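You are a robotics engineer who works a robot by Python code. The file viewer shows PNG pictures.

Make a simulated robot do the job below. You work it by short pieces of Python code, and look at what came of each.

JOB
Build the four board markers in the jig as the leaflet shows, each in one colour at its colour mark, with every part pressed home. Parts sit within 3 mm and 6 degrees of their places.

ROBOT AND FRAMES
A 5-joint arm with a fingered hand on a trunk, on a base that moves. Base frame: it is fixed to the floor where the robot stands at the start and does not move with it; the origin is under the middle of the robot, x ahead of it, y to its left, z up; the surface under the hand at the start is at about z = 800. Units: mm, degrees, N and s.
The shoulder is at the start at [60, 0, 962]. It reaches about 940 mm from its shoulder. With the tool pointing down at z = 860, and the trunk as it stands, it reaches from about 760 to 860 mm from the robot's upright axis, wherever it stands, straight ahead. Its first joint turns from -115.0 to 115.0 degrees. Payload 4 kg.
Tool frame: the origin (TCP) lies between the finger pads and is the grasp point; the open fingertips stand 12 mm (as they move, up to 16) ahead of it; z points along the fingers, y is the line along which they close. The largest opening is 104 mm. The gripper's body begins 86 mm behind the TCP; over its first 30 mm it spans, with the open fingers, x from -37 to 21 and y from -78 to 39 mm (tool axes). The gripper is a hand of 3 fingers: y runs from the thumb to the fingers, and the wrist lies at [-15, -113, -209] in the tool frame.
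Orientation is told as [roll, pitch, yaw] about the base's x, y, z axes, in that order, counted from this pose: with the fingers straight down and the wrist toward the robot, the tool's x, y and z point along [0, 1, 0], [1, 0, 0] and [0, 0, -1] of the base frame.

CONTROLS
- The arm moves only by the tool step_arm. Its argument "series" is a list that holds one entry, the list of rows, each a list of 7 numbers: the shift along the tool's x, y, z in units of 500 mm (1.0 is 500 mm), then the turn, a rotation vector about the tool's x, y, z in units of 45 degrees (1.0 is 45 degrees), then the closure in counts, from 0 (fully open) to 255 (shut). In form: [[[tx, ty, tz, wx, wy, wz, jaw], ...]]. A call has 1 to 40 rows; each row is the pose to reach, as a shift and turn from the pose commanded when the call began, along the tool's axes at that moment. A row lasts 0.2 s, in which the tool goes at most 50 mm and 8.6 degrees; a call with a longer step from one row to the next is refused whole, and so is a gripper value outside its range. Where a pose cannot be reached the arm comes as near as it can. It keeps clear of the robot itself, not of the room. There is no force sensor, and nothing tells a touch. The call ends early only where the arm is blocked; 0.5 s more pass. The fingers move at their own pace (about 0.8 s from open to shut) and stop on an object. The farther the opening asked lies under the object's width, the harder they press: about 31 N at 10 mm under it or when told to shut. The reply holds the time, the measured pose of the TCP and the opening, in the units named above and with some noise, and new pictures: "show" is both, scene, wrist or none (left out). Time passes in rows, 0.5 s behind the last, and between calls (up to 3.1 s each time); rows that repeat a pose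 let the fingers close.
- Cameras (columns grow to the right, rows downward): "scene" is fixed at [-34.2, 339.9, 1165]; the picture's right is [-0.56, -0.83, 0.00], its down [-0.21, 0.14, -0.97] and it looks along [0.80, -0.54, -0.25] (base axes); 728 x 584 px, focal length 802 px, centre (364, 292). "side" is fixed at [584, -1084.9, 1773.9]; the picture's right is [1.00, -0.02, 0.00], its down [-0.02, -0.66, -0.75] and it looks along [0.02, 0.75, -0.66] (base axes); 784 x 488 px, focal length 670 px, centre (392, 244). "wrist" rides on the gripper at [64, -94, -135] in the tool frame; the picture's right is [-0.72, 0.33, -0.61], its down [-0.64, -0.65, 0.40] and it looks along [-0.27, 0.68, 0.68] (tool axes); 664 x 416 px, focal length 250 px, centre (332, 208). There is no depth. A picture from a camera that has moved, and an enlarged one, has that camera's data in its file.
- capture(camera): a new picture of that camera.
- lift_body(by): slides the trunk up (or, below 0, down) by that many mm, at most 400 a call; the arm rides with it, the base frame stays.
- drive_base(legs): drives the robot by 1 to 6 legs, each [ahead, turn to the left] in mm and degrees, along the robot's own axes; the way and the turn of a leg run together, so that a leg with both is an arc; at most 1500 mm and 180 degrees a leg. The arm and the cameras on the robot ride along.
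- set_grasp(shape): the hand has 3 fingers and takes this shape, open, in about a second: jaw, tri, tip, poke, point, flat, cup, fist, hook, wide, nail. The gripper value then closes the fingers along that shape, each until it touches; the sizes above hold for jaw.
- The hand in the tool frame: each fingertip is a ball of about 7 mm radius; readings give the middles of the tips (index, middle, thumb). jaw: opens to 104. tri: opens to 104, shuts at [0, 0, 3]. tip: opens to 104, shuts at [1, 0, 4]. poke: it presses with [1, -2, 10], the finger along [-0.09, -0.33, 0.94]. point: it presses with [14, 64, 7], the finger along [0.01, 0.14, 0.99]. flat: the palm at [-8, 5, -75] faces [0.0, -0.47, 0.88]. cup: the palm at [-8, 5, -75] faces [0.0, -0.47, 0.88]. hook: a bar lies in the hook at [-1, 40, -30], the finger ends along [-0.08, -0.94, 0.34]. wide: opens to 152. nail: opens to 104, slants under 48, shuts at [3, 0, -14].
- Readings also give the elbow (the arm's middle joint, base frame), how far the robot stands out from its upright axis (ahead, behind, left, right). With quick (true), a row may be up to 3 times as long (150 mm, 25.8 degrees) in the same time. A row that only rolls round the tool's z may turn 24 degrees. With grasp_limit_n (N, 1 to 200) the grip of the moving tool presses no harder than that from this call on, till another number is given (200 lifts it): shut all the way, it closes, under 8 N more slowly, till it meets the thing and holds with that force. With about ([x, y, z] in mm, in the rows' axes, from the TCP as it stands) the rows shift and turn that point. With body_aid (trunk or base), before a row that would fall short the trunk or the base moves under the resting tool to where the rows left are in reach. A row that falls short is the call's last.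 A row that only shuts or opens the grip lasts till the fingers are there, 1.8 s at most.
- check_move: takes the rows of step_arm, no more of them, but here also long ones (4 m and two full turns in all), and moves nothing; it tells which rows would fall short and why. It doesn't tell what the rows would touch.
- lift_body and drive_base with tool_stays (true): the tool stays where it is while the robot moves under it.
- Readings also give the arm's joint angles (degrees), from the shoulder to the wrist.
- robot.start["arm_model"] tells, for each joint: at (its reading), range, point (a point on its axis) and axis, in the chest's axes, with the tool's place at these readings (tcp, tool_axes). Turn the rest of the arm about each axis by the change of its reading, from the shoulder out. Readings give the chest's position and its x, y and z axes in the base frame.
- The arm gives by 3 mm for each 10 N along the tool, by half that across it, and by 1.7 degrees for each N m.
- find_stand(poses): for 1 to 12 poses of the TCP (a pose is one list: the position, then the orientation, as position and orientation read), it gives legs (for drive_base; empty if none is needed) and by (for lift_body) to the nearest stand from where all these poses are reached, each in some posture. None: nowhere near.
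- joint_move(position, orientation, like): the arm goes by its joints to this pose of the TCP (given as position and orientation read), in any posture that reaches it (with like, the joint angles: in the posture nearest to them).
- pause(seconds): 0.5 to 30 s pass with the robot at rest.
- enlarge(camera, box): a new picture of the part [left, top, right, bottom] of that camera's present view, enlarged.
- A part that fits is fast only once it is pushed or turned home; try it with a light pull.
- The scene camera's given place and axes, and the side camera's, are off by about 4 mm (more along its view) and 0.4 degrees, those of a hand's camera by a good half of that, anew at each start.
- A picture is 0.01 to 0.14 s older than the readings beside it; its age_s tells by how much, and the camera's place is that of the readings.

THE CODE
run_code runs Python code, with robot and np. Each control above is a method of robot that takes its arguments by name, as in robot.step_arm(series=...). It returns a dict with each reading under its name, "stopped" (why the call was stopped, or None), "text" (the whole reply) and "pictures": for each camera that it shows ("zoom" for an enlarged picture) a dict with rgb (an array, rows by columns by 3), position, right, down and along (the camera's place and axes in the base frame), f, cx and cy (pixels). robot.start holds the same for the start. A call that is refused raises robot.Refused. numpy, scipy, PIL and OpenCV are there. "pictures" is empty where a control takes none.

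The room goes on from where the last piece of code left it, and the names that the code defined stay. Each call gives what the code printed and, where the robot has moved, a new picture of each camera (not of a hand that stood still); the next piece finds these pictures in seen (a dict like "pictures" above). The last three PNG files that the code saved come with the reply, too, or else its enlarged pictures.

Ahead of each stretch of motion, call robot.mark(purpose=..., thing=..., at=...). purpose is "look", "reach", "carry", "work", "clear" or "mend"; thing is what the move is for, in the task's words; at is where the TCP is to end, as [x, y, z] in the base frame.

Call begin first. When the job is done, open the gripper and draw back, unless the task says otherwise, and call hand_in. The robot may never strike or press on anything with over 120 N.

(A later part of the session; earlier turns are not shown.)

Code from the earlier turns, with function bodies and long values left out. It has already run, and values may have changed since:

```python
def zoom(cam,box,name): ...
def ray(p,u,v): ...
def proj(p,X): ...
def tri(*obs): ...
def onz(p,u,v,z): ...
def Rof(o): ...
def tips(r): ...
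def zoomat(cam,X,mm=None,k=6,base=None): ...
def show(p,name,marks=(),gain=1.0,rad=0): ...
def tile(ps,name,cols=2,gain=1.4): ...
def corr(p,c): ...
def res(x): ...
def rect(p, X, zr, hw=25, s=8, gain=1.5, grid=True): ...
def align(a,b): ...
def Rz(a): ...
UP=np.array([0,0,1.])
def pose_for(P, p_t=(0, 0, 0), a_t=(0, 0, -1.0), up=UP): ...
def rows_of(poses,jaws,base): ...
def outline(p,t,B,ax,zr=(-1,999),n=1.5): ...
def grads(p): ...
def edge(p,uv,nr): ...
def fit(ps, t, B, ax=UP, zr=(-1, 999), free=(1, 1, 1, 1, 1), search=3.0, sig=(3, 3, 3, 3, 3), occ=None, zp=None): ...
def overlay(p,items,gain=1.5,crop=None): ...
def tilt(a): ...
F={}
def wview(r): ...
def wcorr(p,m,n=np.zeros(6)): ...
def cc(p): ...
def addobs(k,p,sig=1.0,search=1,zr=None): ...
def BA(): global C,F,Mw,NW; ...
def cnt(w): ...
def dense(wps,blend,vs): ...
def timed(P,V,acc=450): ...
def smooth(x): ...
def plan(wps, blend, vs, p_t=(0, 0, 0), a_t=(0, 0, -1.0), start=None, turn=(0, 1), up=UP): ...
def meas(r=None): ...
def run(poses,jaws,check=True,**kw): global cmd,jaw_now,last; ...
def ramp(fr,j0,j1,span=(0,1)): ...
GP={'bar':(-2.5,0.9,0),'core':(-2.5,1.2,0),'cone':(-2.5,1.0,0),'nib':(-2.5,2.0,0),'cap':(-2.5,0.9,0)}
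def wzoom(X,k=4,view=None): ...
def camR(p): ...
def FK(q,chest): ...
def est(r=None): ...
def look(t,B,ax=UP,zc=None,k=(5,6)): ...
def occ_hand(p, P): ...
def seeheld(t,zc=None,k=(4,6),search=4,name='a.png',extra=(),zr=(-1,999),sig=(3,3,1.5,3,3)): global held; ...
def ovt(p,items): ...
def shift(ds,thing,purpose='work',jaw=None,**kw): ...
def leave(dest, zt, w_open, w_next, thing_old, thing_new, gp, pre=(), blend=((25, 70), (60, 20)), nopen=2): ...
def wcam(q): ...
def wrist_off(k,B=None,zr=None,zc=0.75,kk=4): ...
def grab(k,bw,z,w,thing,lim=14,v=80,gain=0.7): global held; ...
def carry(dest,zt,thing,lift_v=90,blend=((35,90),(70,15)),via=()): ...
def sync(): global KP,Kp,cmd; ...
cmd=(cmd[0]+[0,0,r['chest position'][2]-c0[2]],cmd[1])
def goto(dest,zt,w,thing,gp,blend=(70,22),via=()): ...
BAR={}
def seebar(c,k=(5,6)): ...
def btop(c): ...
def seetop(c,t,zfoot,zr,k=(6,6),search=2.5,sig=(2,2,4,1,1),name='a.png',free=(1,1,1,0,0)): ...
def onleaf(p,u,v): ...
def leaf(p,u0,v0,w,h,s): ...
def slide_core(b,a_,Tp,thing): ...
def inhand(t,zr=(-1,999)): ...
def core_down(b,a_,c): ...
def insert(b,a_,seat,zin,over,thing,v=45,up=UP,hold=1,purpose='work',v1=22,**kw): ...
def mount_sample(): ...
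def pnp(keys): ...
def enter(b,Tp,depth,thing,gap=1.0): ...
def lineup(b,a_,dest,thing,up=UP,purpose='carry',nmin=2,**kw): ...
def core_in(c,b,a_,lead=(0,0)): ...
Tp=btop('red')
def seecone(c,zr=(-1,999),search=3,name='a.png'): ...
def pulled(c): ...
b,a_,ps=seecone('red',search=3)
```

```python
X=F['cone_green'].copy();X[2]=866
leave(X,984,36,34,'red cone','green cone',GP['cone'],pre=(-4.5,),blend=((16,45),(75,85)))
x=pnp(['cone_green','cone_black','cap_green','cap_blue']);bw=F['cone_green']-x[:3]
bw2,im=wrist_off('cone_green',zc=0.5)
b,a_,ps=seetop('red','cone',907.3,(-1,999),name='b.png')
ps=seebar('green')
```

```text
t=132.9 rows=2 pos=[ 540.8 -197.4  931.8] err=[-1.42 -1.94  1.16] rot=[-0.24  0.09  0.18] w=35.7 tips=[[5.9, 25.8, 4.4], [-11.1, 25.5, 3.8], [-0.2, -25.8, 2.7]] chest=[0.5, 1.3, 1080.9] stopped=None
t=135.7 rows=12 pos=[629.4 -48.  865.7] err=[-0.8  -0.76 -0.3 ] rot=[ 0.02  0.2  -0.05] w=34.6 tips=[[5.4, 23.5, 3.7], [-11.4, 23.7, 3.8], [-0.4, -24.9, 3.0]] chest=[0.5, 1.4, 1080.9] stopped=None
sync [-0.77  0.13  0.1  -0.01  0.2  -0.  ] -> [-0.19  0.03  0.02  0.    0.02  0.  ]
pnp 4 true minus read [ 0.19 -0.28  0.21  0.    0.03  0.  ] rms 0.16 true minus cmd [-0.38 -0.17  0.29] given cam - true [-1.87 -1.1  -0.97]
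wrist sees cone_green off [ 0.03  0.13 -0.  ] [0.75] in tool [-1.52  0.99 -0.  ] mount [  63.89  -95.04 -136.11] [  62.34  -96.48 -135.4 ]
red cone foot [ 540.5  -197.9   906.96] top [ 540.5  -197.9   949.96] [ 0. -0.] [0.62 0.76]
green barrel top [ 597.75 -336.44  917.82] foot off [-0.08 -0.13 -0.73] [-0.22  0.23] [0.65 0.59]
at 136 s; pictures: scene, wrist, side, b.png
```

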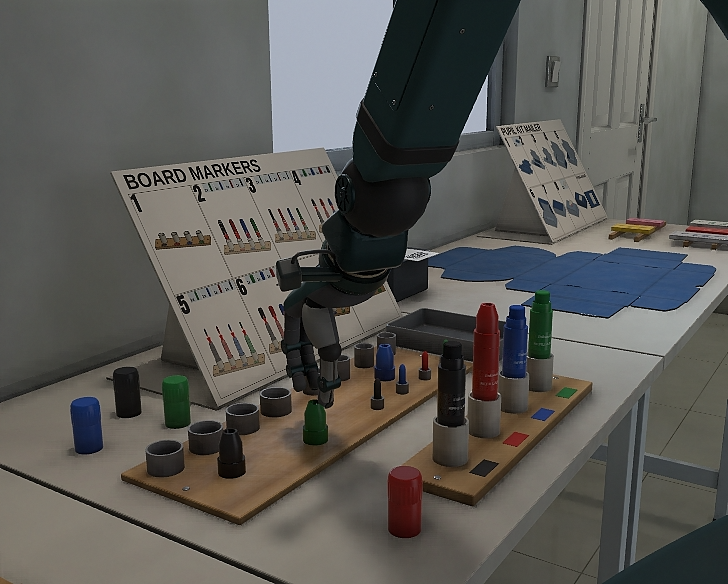

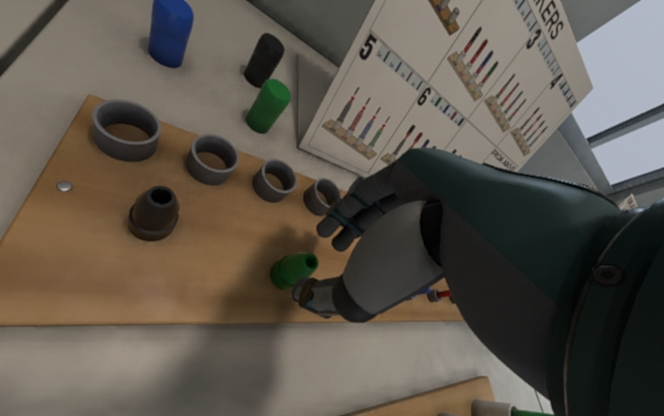

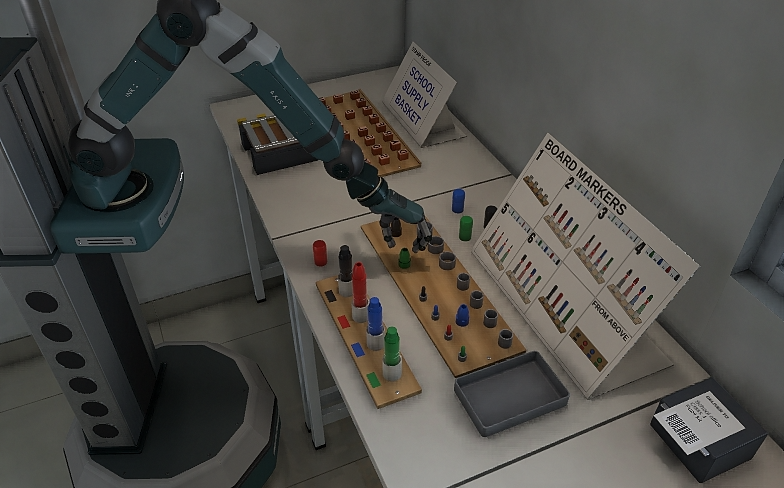

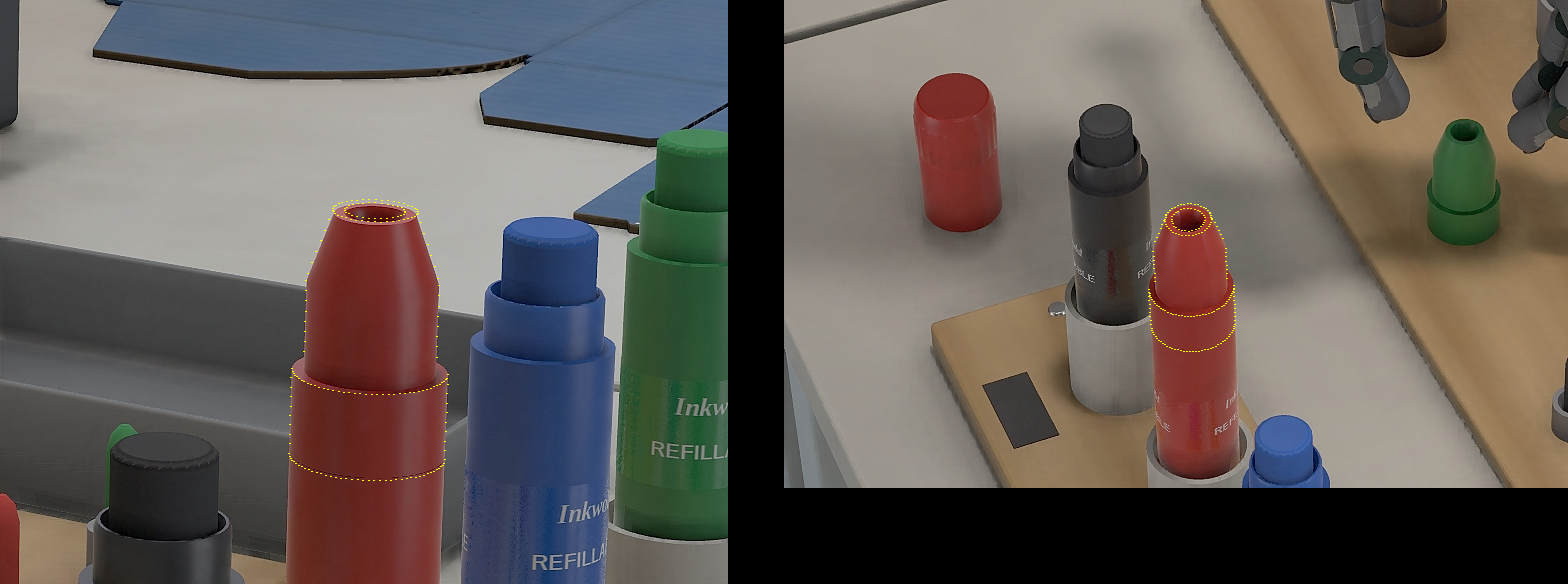

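```python
grab('cone_green',(bw+bw2)/2,834.5,13.5,'green cone',lim=14,gain=0.6)
Tp=btop('green')
carry([Tp[0],Tp[1],935],957,'green cone',lift_v=150,blend=((105,90),(50,14)))
b,a_,ps=seecone('green')
```

```text
correction [0.49 0.03]
t=138.0 rows=5 pos=[630.3 -49.8 833.4] err=[-0.2  -2.62 -1.1 ] rot=[ 0.01  0.1  -0.06] w=17.4 tips=[[7.7, 14.2, 3.8], [-10.6, 15.7, 3.5], [-1.3, -14.3, 1.9]] chest=[0.6, 1.4, 1080.9] stopped=None
t=141.1 rows=13 pos=[ 597.5 -336.9  960.6] err=[-0.96 -1.91 -1.08] rot=[-0.14 -0.03 -0.04] w=13.9 tips=[[6.2, 16.0, 5.4], [-10.8, 14.0, 3.1], [0.9, -16.6, 3.2]] chest=[0.6, 1.3, 1080.9] stopped=None
sync [-0.53 -1.09 -0.66 -0.18 -0.07 -0.01] -> [-0.12 -0.22 -0.14 -0.01 -0.01 -0.  ]
held foot [ 596.7  -337.79  934.27] tilt [ 1.77 -0.3 ] q [0.85 0.84] moved in hand [-0.55 -0.17 -0.07] [ 1.84 -0.48]
in tool [-2.05 -0.16 26.76] [-0.61 -1.8 ] at grip [-1.79  0.58  3.01]
off [-1.05 -1.35 16.45] over seat 26.765088469474108
at 141 s; pictures: scene, wrist, side, a.png
```

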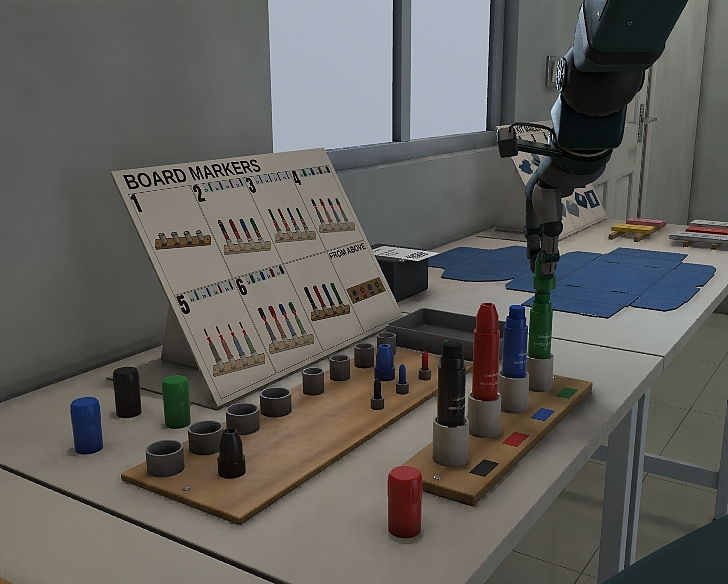

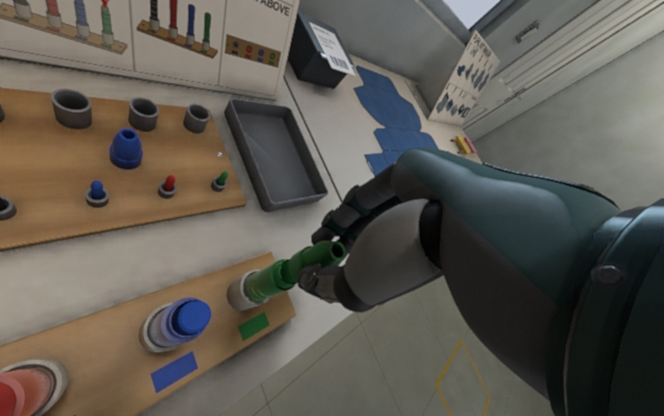

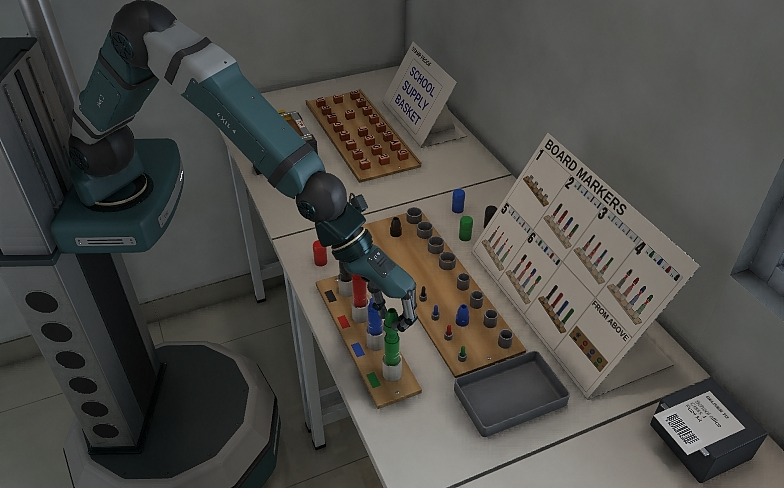

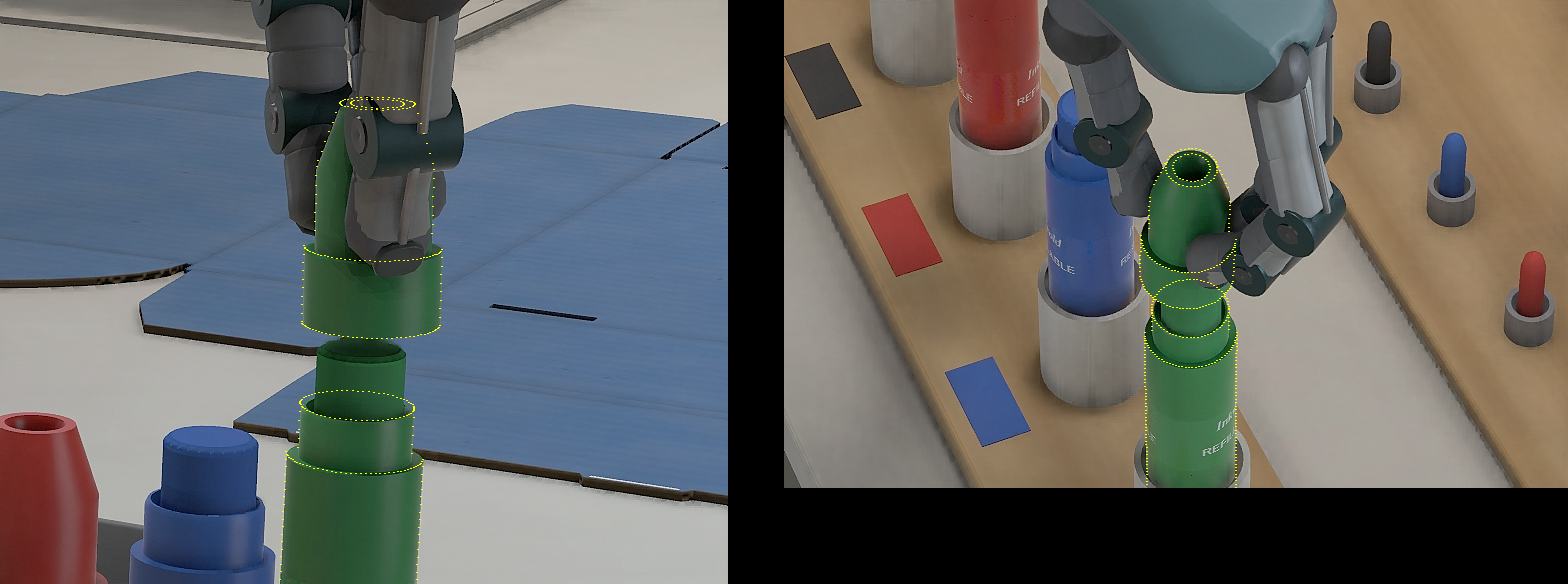

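```python
def cone_on(c,b,a_):
    Tp=btop(c)
    insert(b,a_,[Tp[0],Tp[1],920.5],10,0,c+' cone',v=40,purpose='carry')
    b,a_,ps=seecone(c)
    assert np.hypot(*(b-Tp)[:2])<2.0
    insert(b,a_,[Tp[0],Tp[1],907.3],11.5,2.5,c+' cone',v=25,v1=12)
    b,a_,ps=seecone(c,search=4)
    assert b[2]<909.5 and np.hypot(*tilt(a_))<3
    shift([-3,-5.5,-5.5,0,4.5],c+' cone')
    b,a_,ps=seecone(c,search=3);pulled(c);return b,a_
b,a_=cone_on('green',b,a_)
```

```text
t=142.1 rows=3 pos=[ 598.4 -334.3  947.4] err=[-0.19 -0.57 -0.4 ] rot=[0.07 0.14 0.03] w=15.2 tips=[[6.8, 13.9, 4.2], [-10.8, 14.0, 3.1], [-0.1, -15.0, 3.7]] chest=[0.6, 1.3, 1080.9] stopped=None
held foot [ 598.63 -335.47  922.25] tilt [ 1.22 -0.14] q [0.89 0.86] moved in hand [ 0.21 -0.44  1.19] [1.04 0.12]
in tool [-2.28  0.29 25.58] [-1.29 -2.59] at grip [-1.77  1.31  3.03]
off [0.88 0.97 4.43] over seat 14.750968275710761
t=143.6 rows=5 pos=[ 597.2 -335.1  933.9] err=[ 0.   -0.48  3.56] rot=[ 0.01 -0.19 -0.09] w=13.7 tips=[[5.4, 14.4, 4.2], [-11.9, 13.9, 3.9], [0.7, -15.8, 3.3]] chest=[0.3, 1.4, 1080.9] stopped=None
held foot [ 597.71 -337.05  907.62] tilt [-0.86  1.42] q [0.91 0.83] moved in hand [-0.37 -0.41 -0.66] [-0.52  1.28]
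in tool [-2.84  0.18 26.21] [-2.04 -1.42] at grip [-2.02  0.76  3.02]
off [ -0.05  -0.61 -10.2 ] over seat 0.12042558412849758
t=145.1 rows=5 pos=[ 597.  -334.2  935.2] err=[-0.2   0.42  0.36] rot=[ 0.12 -0.03 -0.09] w=13.2 tips=[[5.4, 14.4, 4.2], [-11.9, 13.9, 3.9], [0.3, -16.1, 2.8]] chest=[0.5, 1.3, 1080.8] stopped=None
held foot [ 596.62 -336.37  910.71] tilt [-1.11 -0.19] q [0.89 0.77] moved in hand [-0.4  -0.18  1.19] [-0.41 -1.49]
in tool [-3.19  0.01 25.01] [-0.58 -1.95] at grip [-2.97  0.76  3.01]
off [-1.14  0.07 -7.11] over seat 3.2065476417678838
at 145 s; pictures: scene, wrist, side, a.png, b.png
```

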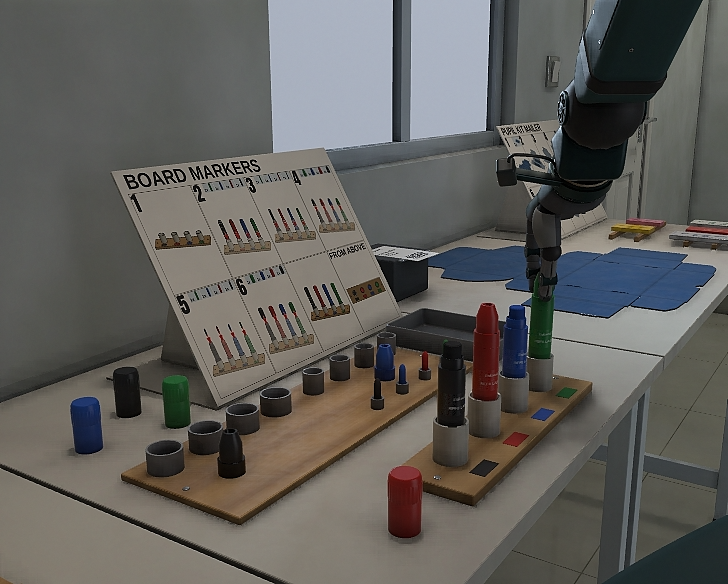

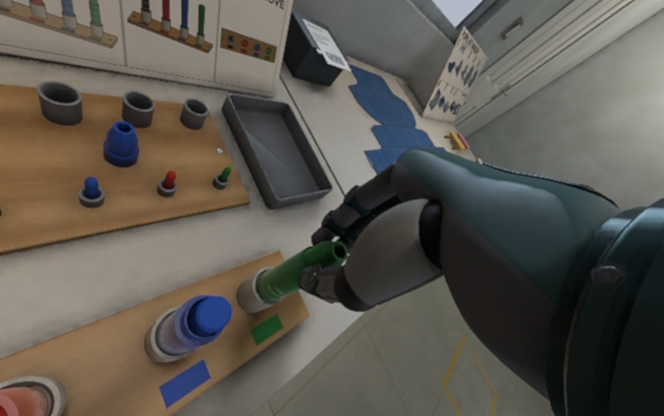

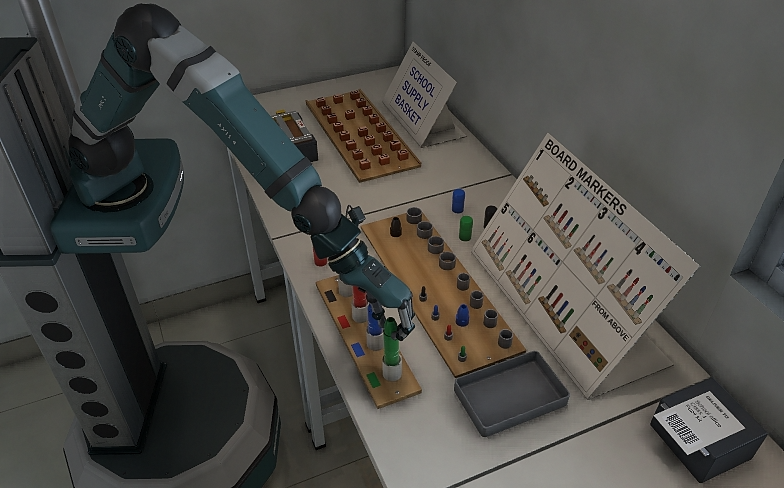

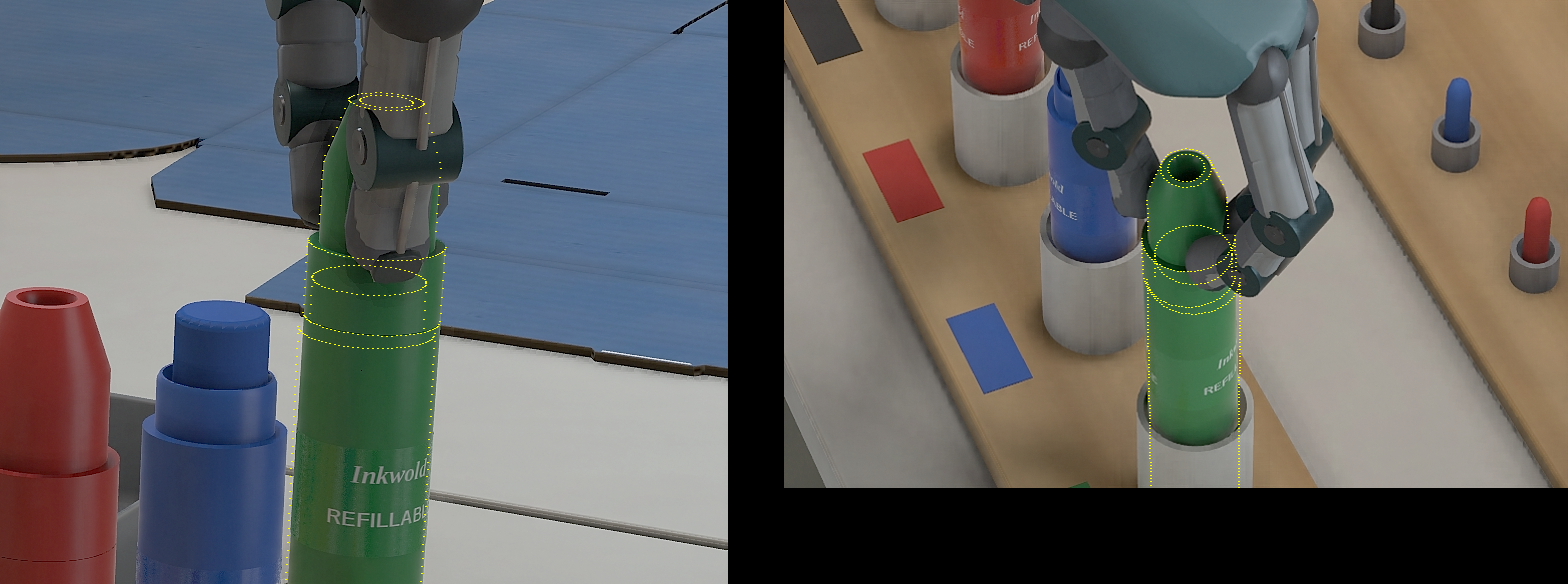

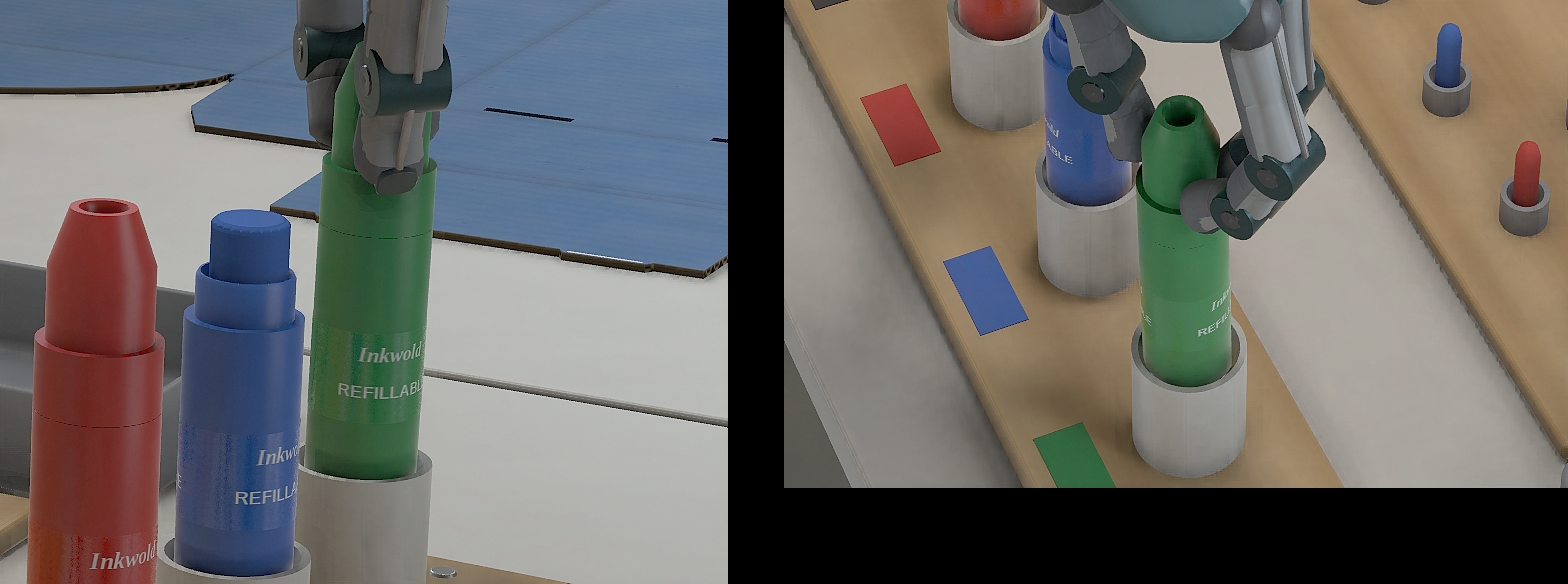

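```python
X=F['cone_blue'].copy();X[2]=868
leave(X,984,36,32,'green cone','blue cone',GP['cone'],pre=(-4.2,),blend=((16,45),(85,80)))
x=pnp(['cone_blue','nib_black','cap_green','cap_black']);bw=F['cone_blue']-x[:3]
bw2,im=wrist_off('cone_blue',zc=0.5)
b,a_,ps=seetop('green','cone',907.3,(-1,999),name='b.png')
ps=seebar('blue')
tile([im]+[ovt(p,[('cone',F['cone_blue'],UP)]) for p in look('cone',F['cone_blue'],zc=35,k=(6,6))[1:]],'a.png',2,1)
```

```text
t=146.7 rows=2 pos=[ 596.7 -334.6  931.7] err=[-0.5   0.02  1.06] rot=[ 0.12 -0.03 -0.09] w=34.6 tips=[[5.5, 24.8, 4.1], [-10.6, 24.7, 3.9], [0.1, -26.7, 2.7]] chest=[0.6, 1.3, 1080.9] stopped=None
t=149.5 rows=12 pos=[ 735.  -210.5  868.8] err=[-1.26  0.24  0.8 ] rot=[-0.19  0.06 -0.07] w=32.9 tips=[[6.4, 23.4, 4.2], [-11.3, 22.4, 4.2], [-0.2, -24.3, 2.6]] chest=[0.7, 1.3, 1080.9] stopped=None
sync [-0.8   1.15  0.38 -0.11  0.09  0.03] -> [-0.17  0.24  0.07 -0.01  0.01  0.01]
pnp 2 true minus read [ 0.59  0.39  0.96 -0.01 -0.04 -0.32] rms 0.63 true minus cmd [-0.03  1.29  1.26] given cam - true [-0.76 -1.83 -1.11]
wrist sees cone_blue off [-0.81  0.01 -0.  ] [0.78] in tool [-2.68  0.55  0.01] mount [  63.83  -95.   -136.1 ] [  62.92  -94.43 -135.89]
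green cone foot [ 598.39 -337.18  906.84] top [ 598.39 -337.18  949.84] [ 0. -0.] [0.57 0.77]
blue barrel top [ 569.06 -267.14  917.76] foot off [-0.31 -0.32 -0.79] [-0.12  0.34] [0.64 0.62]
at 149 s; pictures: scene, wrist, side, b.png, a.png
```

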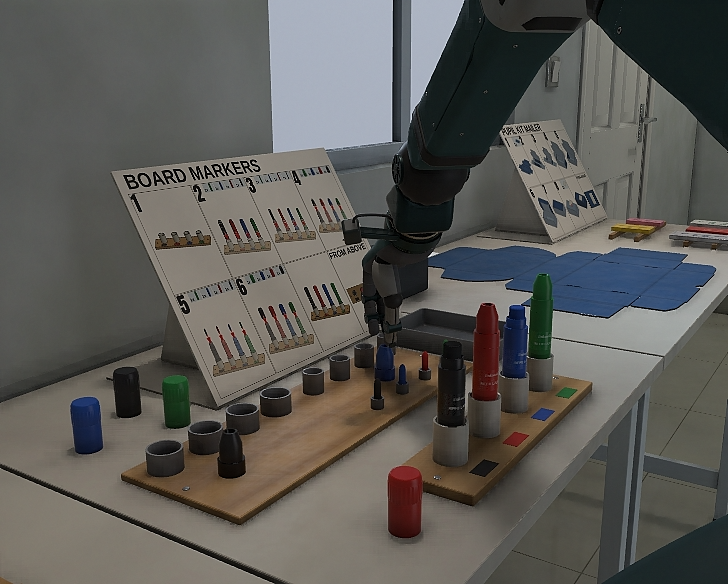

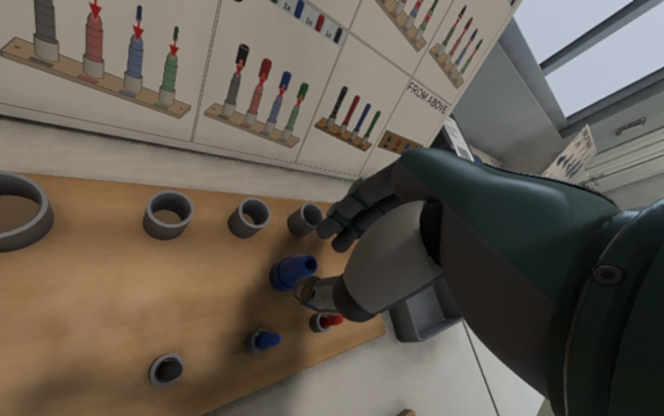

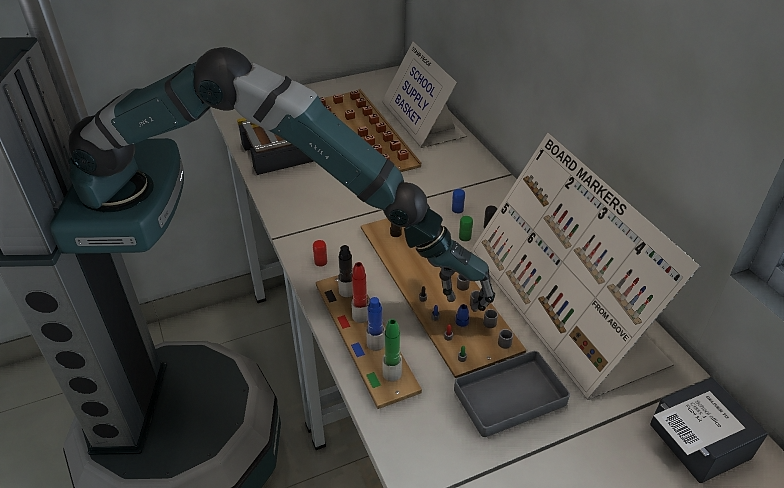

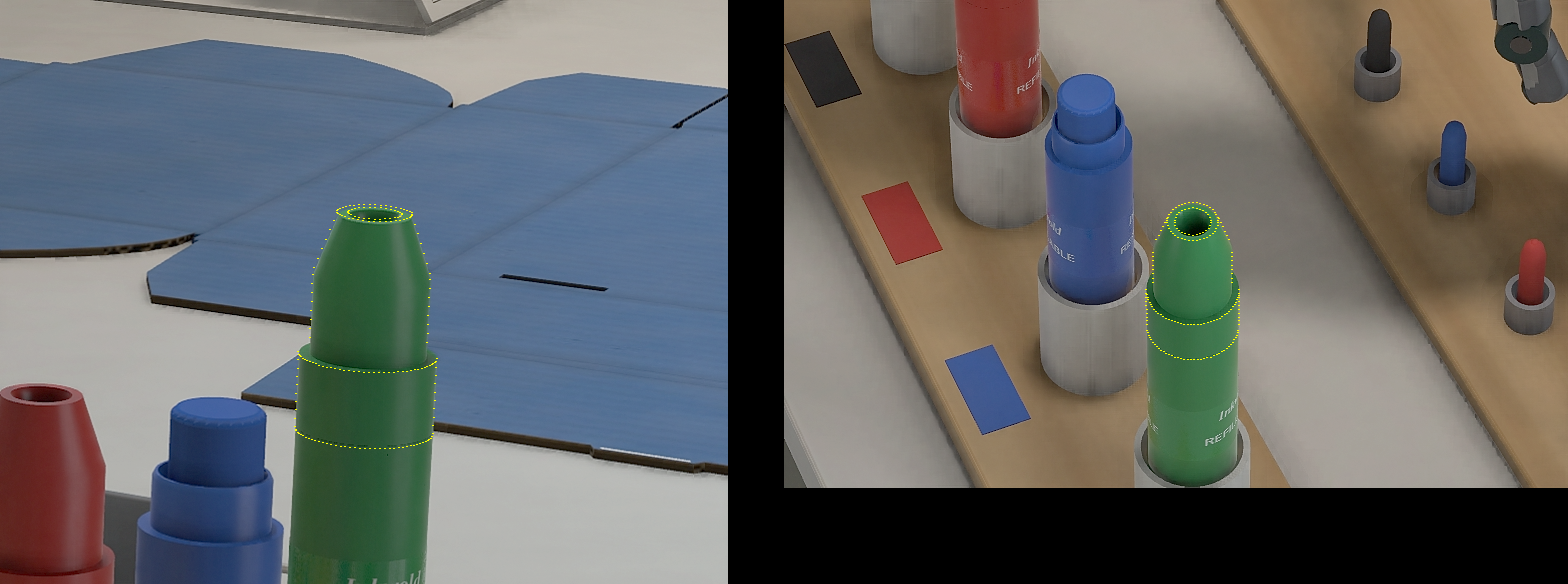

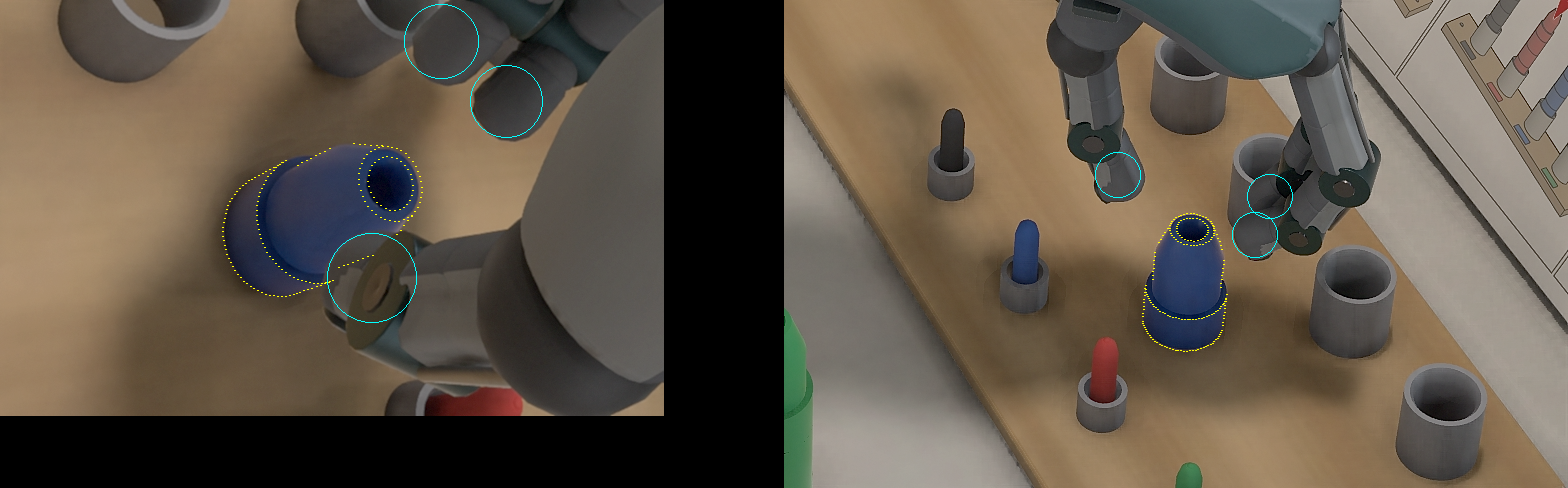

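```python
grab('cone_blue',(bw+bw2)/2,835.3,13,'blue cone',lim=14,gain=0.6)
Tp=btop('blue')
carry([Tp[0],Tp[1],935],957,'blue cone',lift_v=150,blend=((100,70),(45,14)))
b,a_,ps=seecone('blue')
```

```text
correction [ 0.12 -0.9 ]
t=151.6 rows=5 pos=[ 736.6 -211.   836.2] err=[0.38 0.4  0.9 ] rot=[-0.19  0.06 -0.01] w=18.4 tips=[[6.3, 14.2, 4.4], [-10.8, 15.1, 2.6], [0.0, -16.1, 2.8]] chest=[0.6, 1.3, 1080.9] stopped=None
t=154.3 rows=11 pos=[ 572.2 -265.   963. ] err=[2.53 0.64 0.52] rot=[ 0.13 -0.18 -0.06] w=17.2 tips=[[5.7, 12.9, 4.2], [-10.6, 13.3, 2.7], [-0.1, -15.5, 1.8]] chest=[0.6, 1.3, 1080.9] stopped=None
sync [ 2.39  0.82  0.84  0.09 -0.17 -0.09] -> [ 0.48  0.17  0.18  0.   -0.01 -0.  ]
held foot [ 569.74 -266.23  935.5 ] tilt [ 0.21 -3.23] q [0.72 0.84] moved in hand [-1.79  0.04 -0.33] [ 0.38 -3.14]
in tool [-2.43 -1.39 27.8 ] [ 2.55 -1.86] at grip [-3.54 -0.58  3.04]
off [ 0.68  0.91 17.74] over seat 28.001317609775697
at 154 s; pictures: scene, wrist, side, a.png
```

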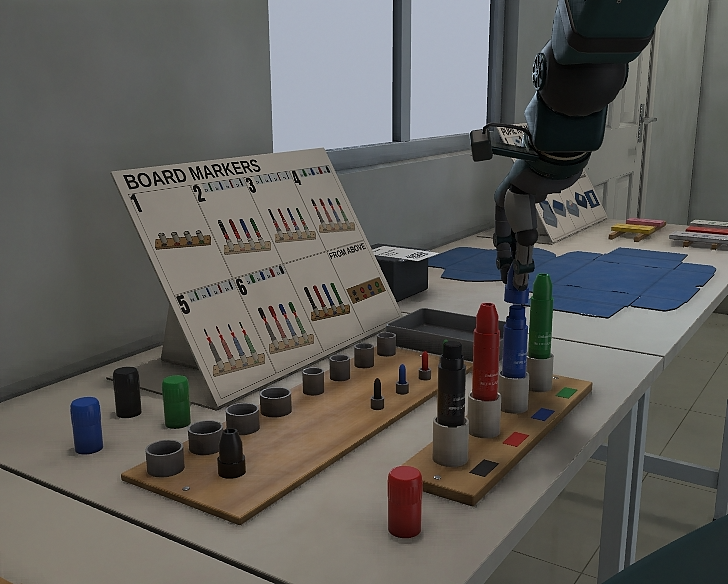

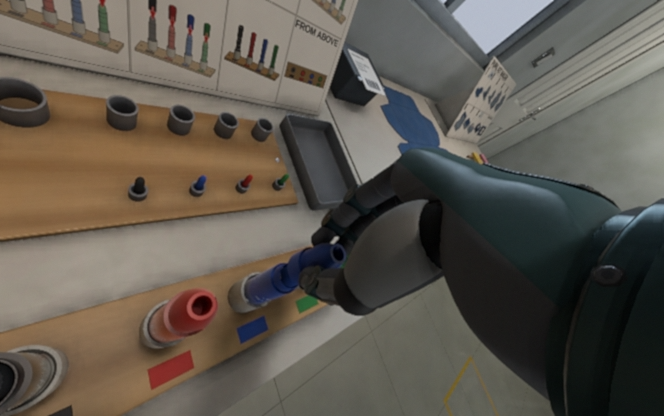

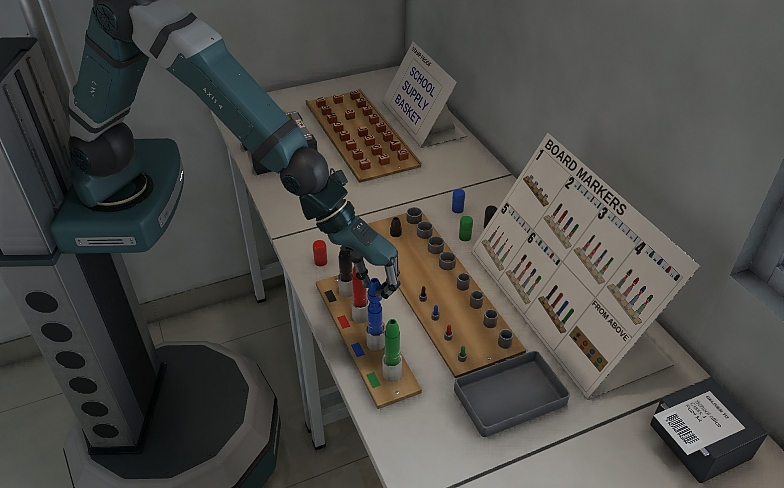

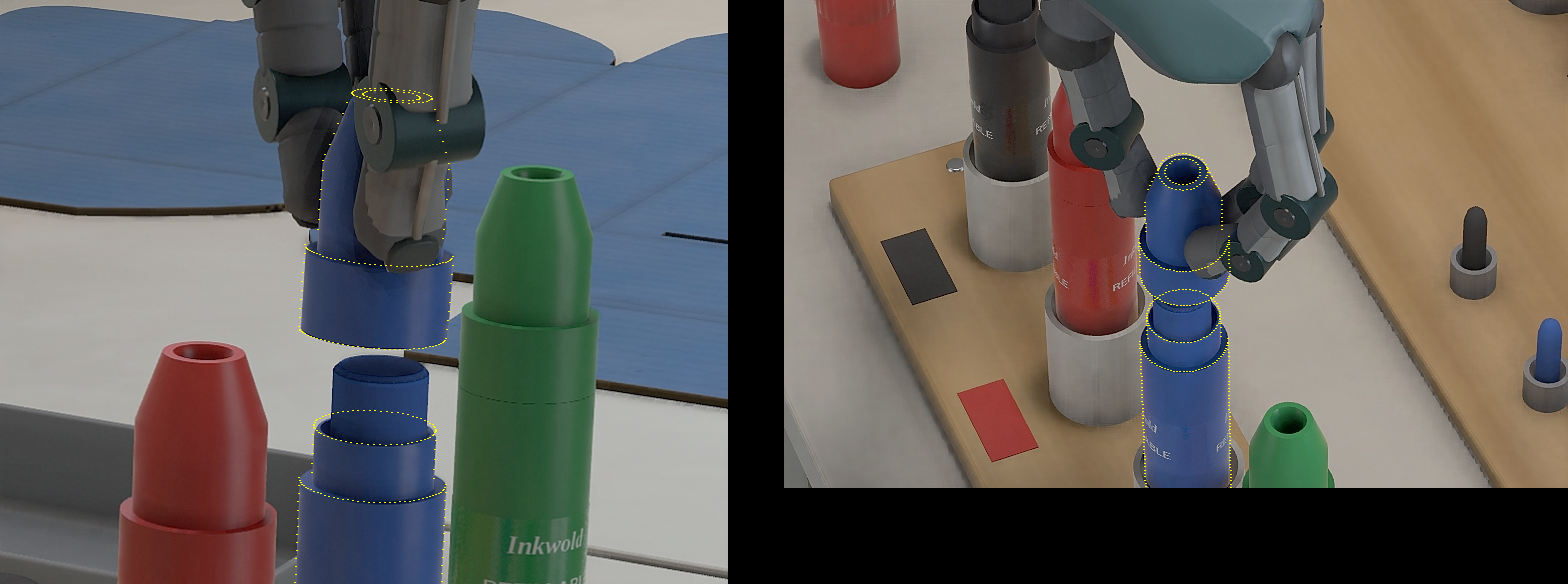

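```python
def hedge(b,f=0.4):
    e=est()[0]-cmd[0];e[2]=0;return b-f*e
b,a_=cone_on('blue',hedge(b),a_)
```

```text
t=155.4 rows=3 pos=[ 569.7 -263.9  948.1] err=[-0.26  0.64  0.54] rot=[-0.01 -0.04  0.01] w=16.2 tips=[[5.8, 13.7, 3.9], [-10.6, 13.3, 2.7], [1.1, -17.3, 2.7]] chest=[0.6, 1.3, 1080.9] stopped=None
held foot [ 568.29 -268.07  920.63] tilt [1.39 2.57] q [0.76 0.78] moved in hand [ 0.47 -1.2   0.15] [1.27 2.43]
in tool [-3.33 -0.45 27.72] [-0.18 -1.97] at grip [-3.25  0.4   3.01]
off [-0.78 -0.93  2.87] over seat 13.127051094497574
t=156.7 rows=4 pos=[ 568.9 -265.4  935. ] err=[-1.34 -0.51  3.1 ] rot=[-0.24 -0.42 -0.07] w=16.5 tips=[[5.7, 13.7, 3.4], [-10.6, 13.3, 2.7], [0.5, -15.9, 3.0]] chest=[0.3, 1.5, 1080.9] stopped=None
held foot [ 568.85 -267.71  907.57] tilt [-1.38  0.79] q [0.96 0.81] moved in hand [ 0.5  -0.18  0.72] [-1.09  0.64]
in tool [-3.24  0.11 27.03] [-0.2  -0.71] at grip [-3.15  0.41  3.  ]
off [ -0.21  -0.57 -10.19] over seat 0.06567472402230123
t=158.2 rows=5 pos=[ 570.5 -265.1  937.9] err=[ 0.26 -0.21  1.5 ] rot=[-0.14 -0.24  0.13] w=17.0 tips=[[5.7, 13.7, 3.4], [-10.6, 13.3, 2.7], [0.2, -17.5, 2.5]] chest=[0.5, 1.3, 1080.8] stopped=None
held foot [ 569.64 -266.94  909.77] tilt [-0.36  0.35] q [0.87 0.8 ] moved in hand [-0.95  0.56 -0.94] [ 0.95 -0.36]
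in tool [-3.22 -1.03 27.93] [-0.36 -1.72] at grip [-3.06 -0.28  3.01]
off [ 0.58  0.2  -7.99] over seat 2.2717537657269986
at 158 s; pictures: scene, wrist, side, a.png, b.png
```

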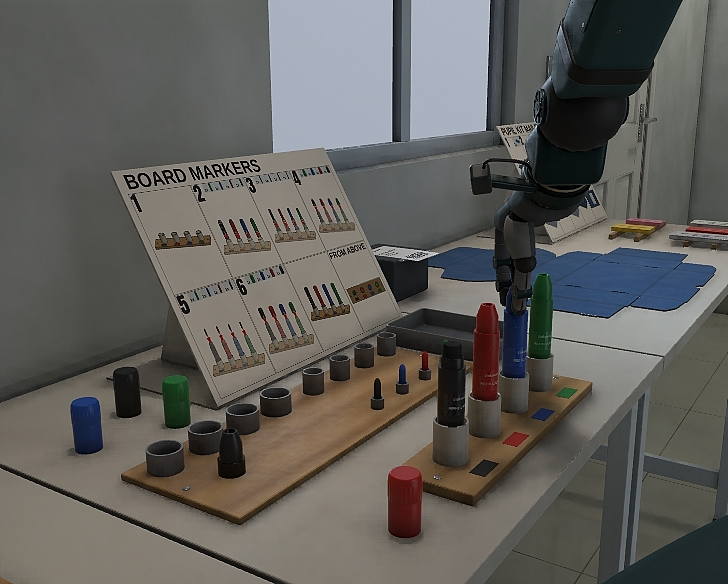

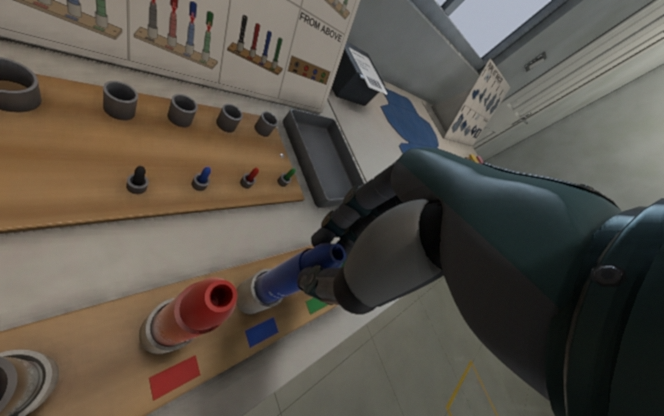

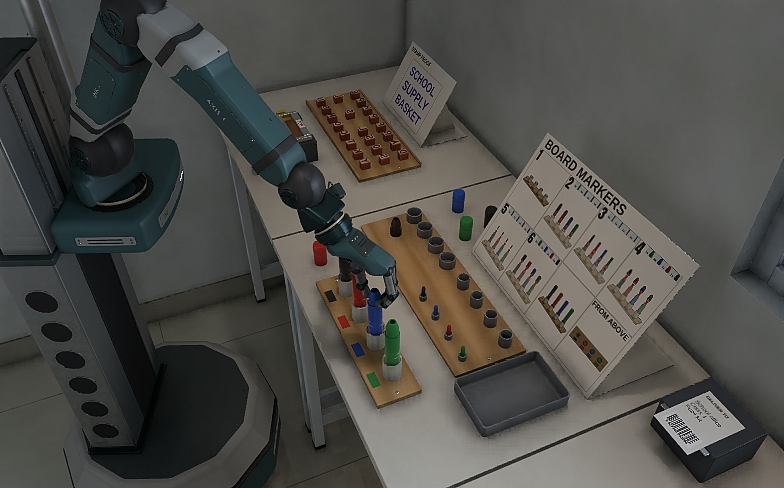

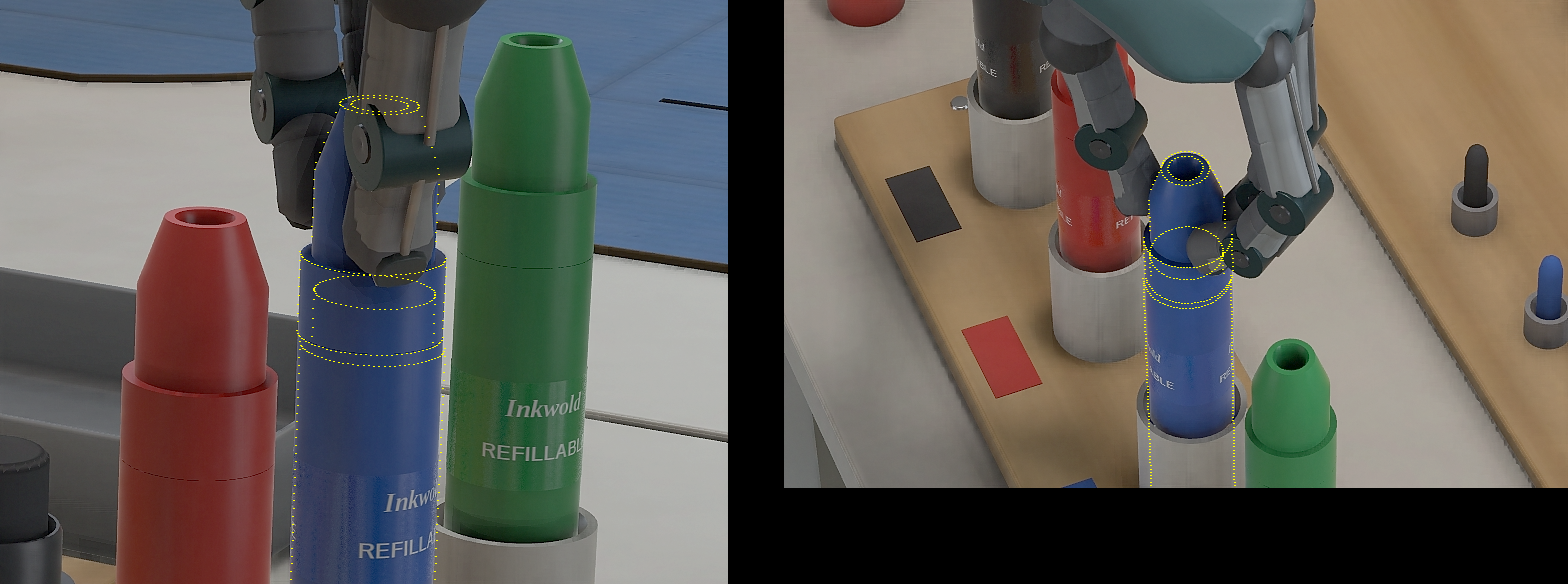

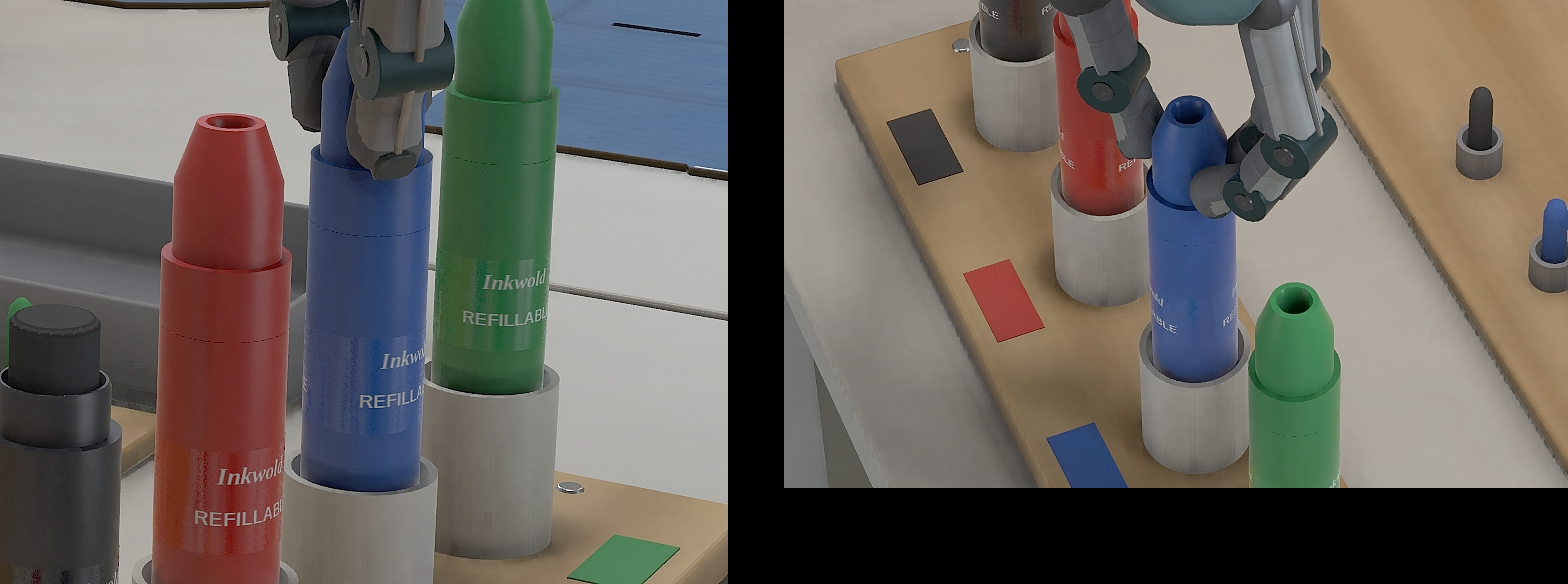

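```python
X=F['cone_black'].copy();X[2]=866
leave(X,984,36,33,'blue cone','black cone',GP['cone'],pre=(-3.3,),blend=((16,45),(100,85)))
x=pnp(['cone_black','cap_blue','cap_green','cap_black']);bw=F['cone_black']-x[:3]
bw2,im=wrist_off('cone_black',zc=0.5)
b,a_,ps=seetop('blue','cone',907.3,(-1,999),name='b.png')
ps=seebar('black')
```

```text
t=159.7 rows=2 pos=[ 569.7 -266.5  934. ] err=[-0.54 -1.61  0.9 ] rot=[-0.1  -0.16  0.03] w=35.2 tips=[[6.3, 25.4, 4.4], [-11.0, 26.3, 4.6], [0.0, -25.7, 2.8]] chest=[0.5, 1.3, 1080.9] stopped=None
t=162.9 rows=14 pos=[614.5  53.9 865.5] err=[ 0.1  -0.13 -0.5 ] rot=[-0.1  -0.01  0.19] w=32.3 tips=[[4.6, 24.1, 4.1], [-11.2, 24.1, 4.1], [0.6, -23.6, 3.3]] chest=[0.6, 1.5, 1080.9] stopped=None
sync [ 0.25  1.1  -0.72 -0.08  0.04  0.18] -> [ 0.    0.2  -0.22 -0.02  0.    0.01]
pnp 4 true minus read [0.29 0.15 0.19 0.02 0.02 0.01] rms 0.13 true minus cmd [ 0.54  1.05 -0.31] given cam - true [-0.45  0.06 -0.4 ]
wrist sees cone_black off [-0.1  -0.31 -0.  ] [0.74] in tool [-2.99 -0.26  0.  ] mount [  63.84  -95.01 -136.09] [  63.99  -95.12 -135.93]
blue cone foot [ 570.16 -267.79  907.  ] top [ 570.16 -267.79  950.  ] [-0. -0.] [0.64 0.83]
black barrel top [ 512.1  -128.41  917.67] foot off [ 0.35 -0.08 -0.9 ] [-0.24  0.28] [0.7  0.68]
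at 163 s; pictures: scene, wrist, side, b.png
```

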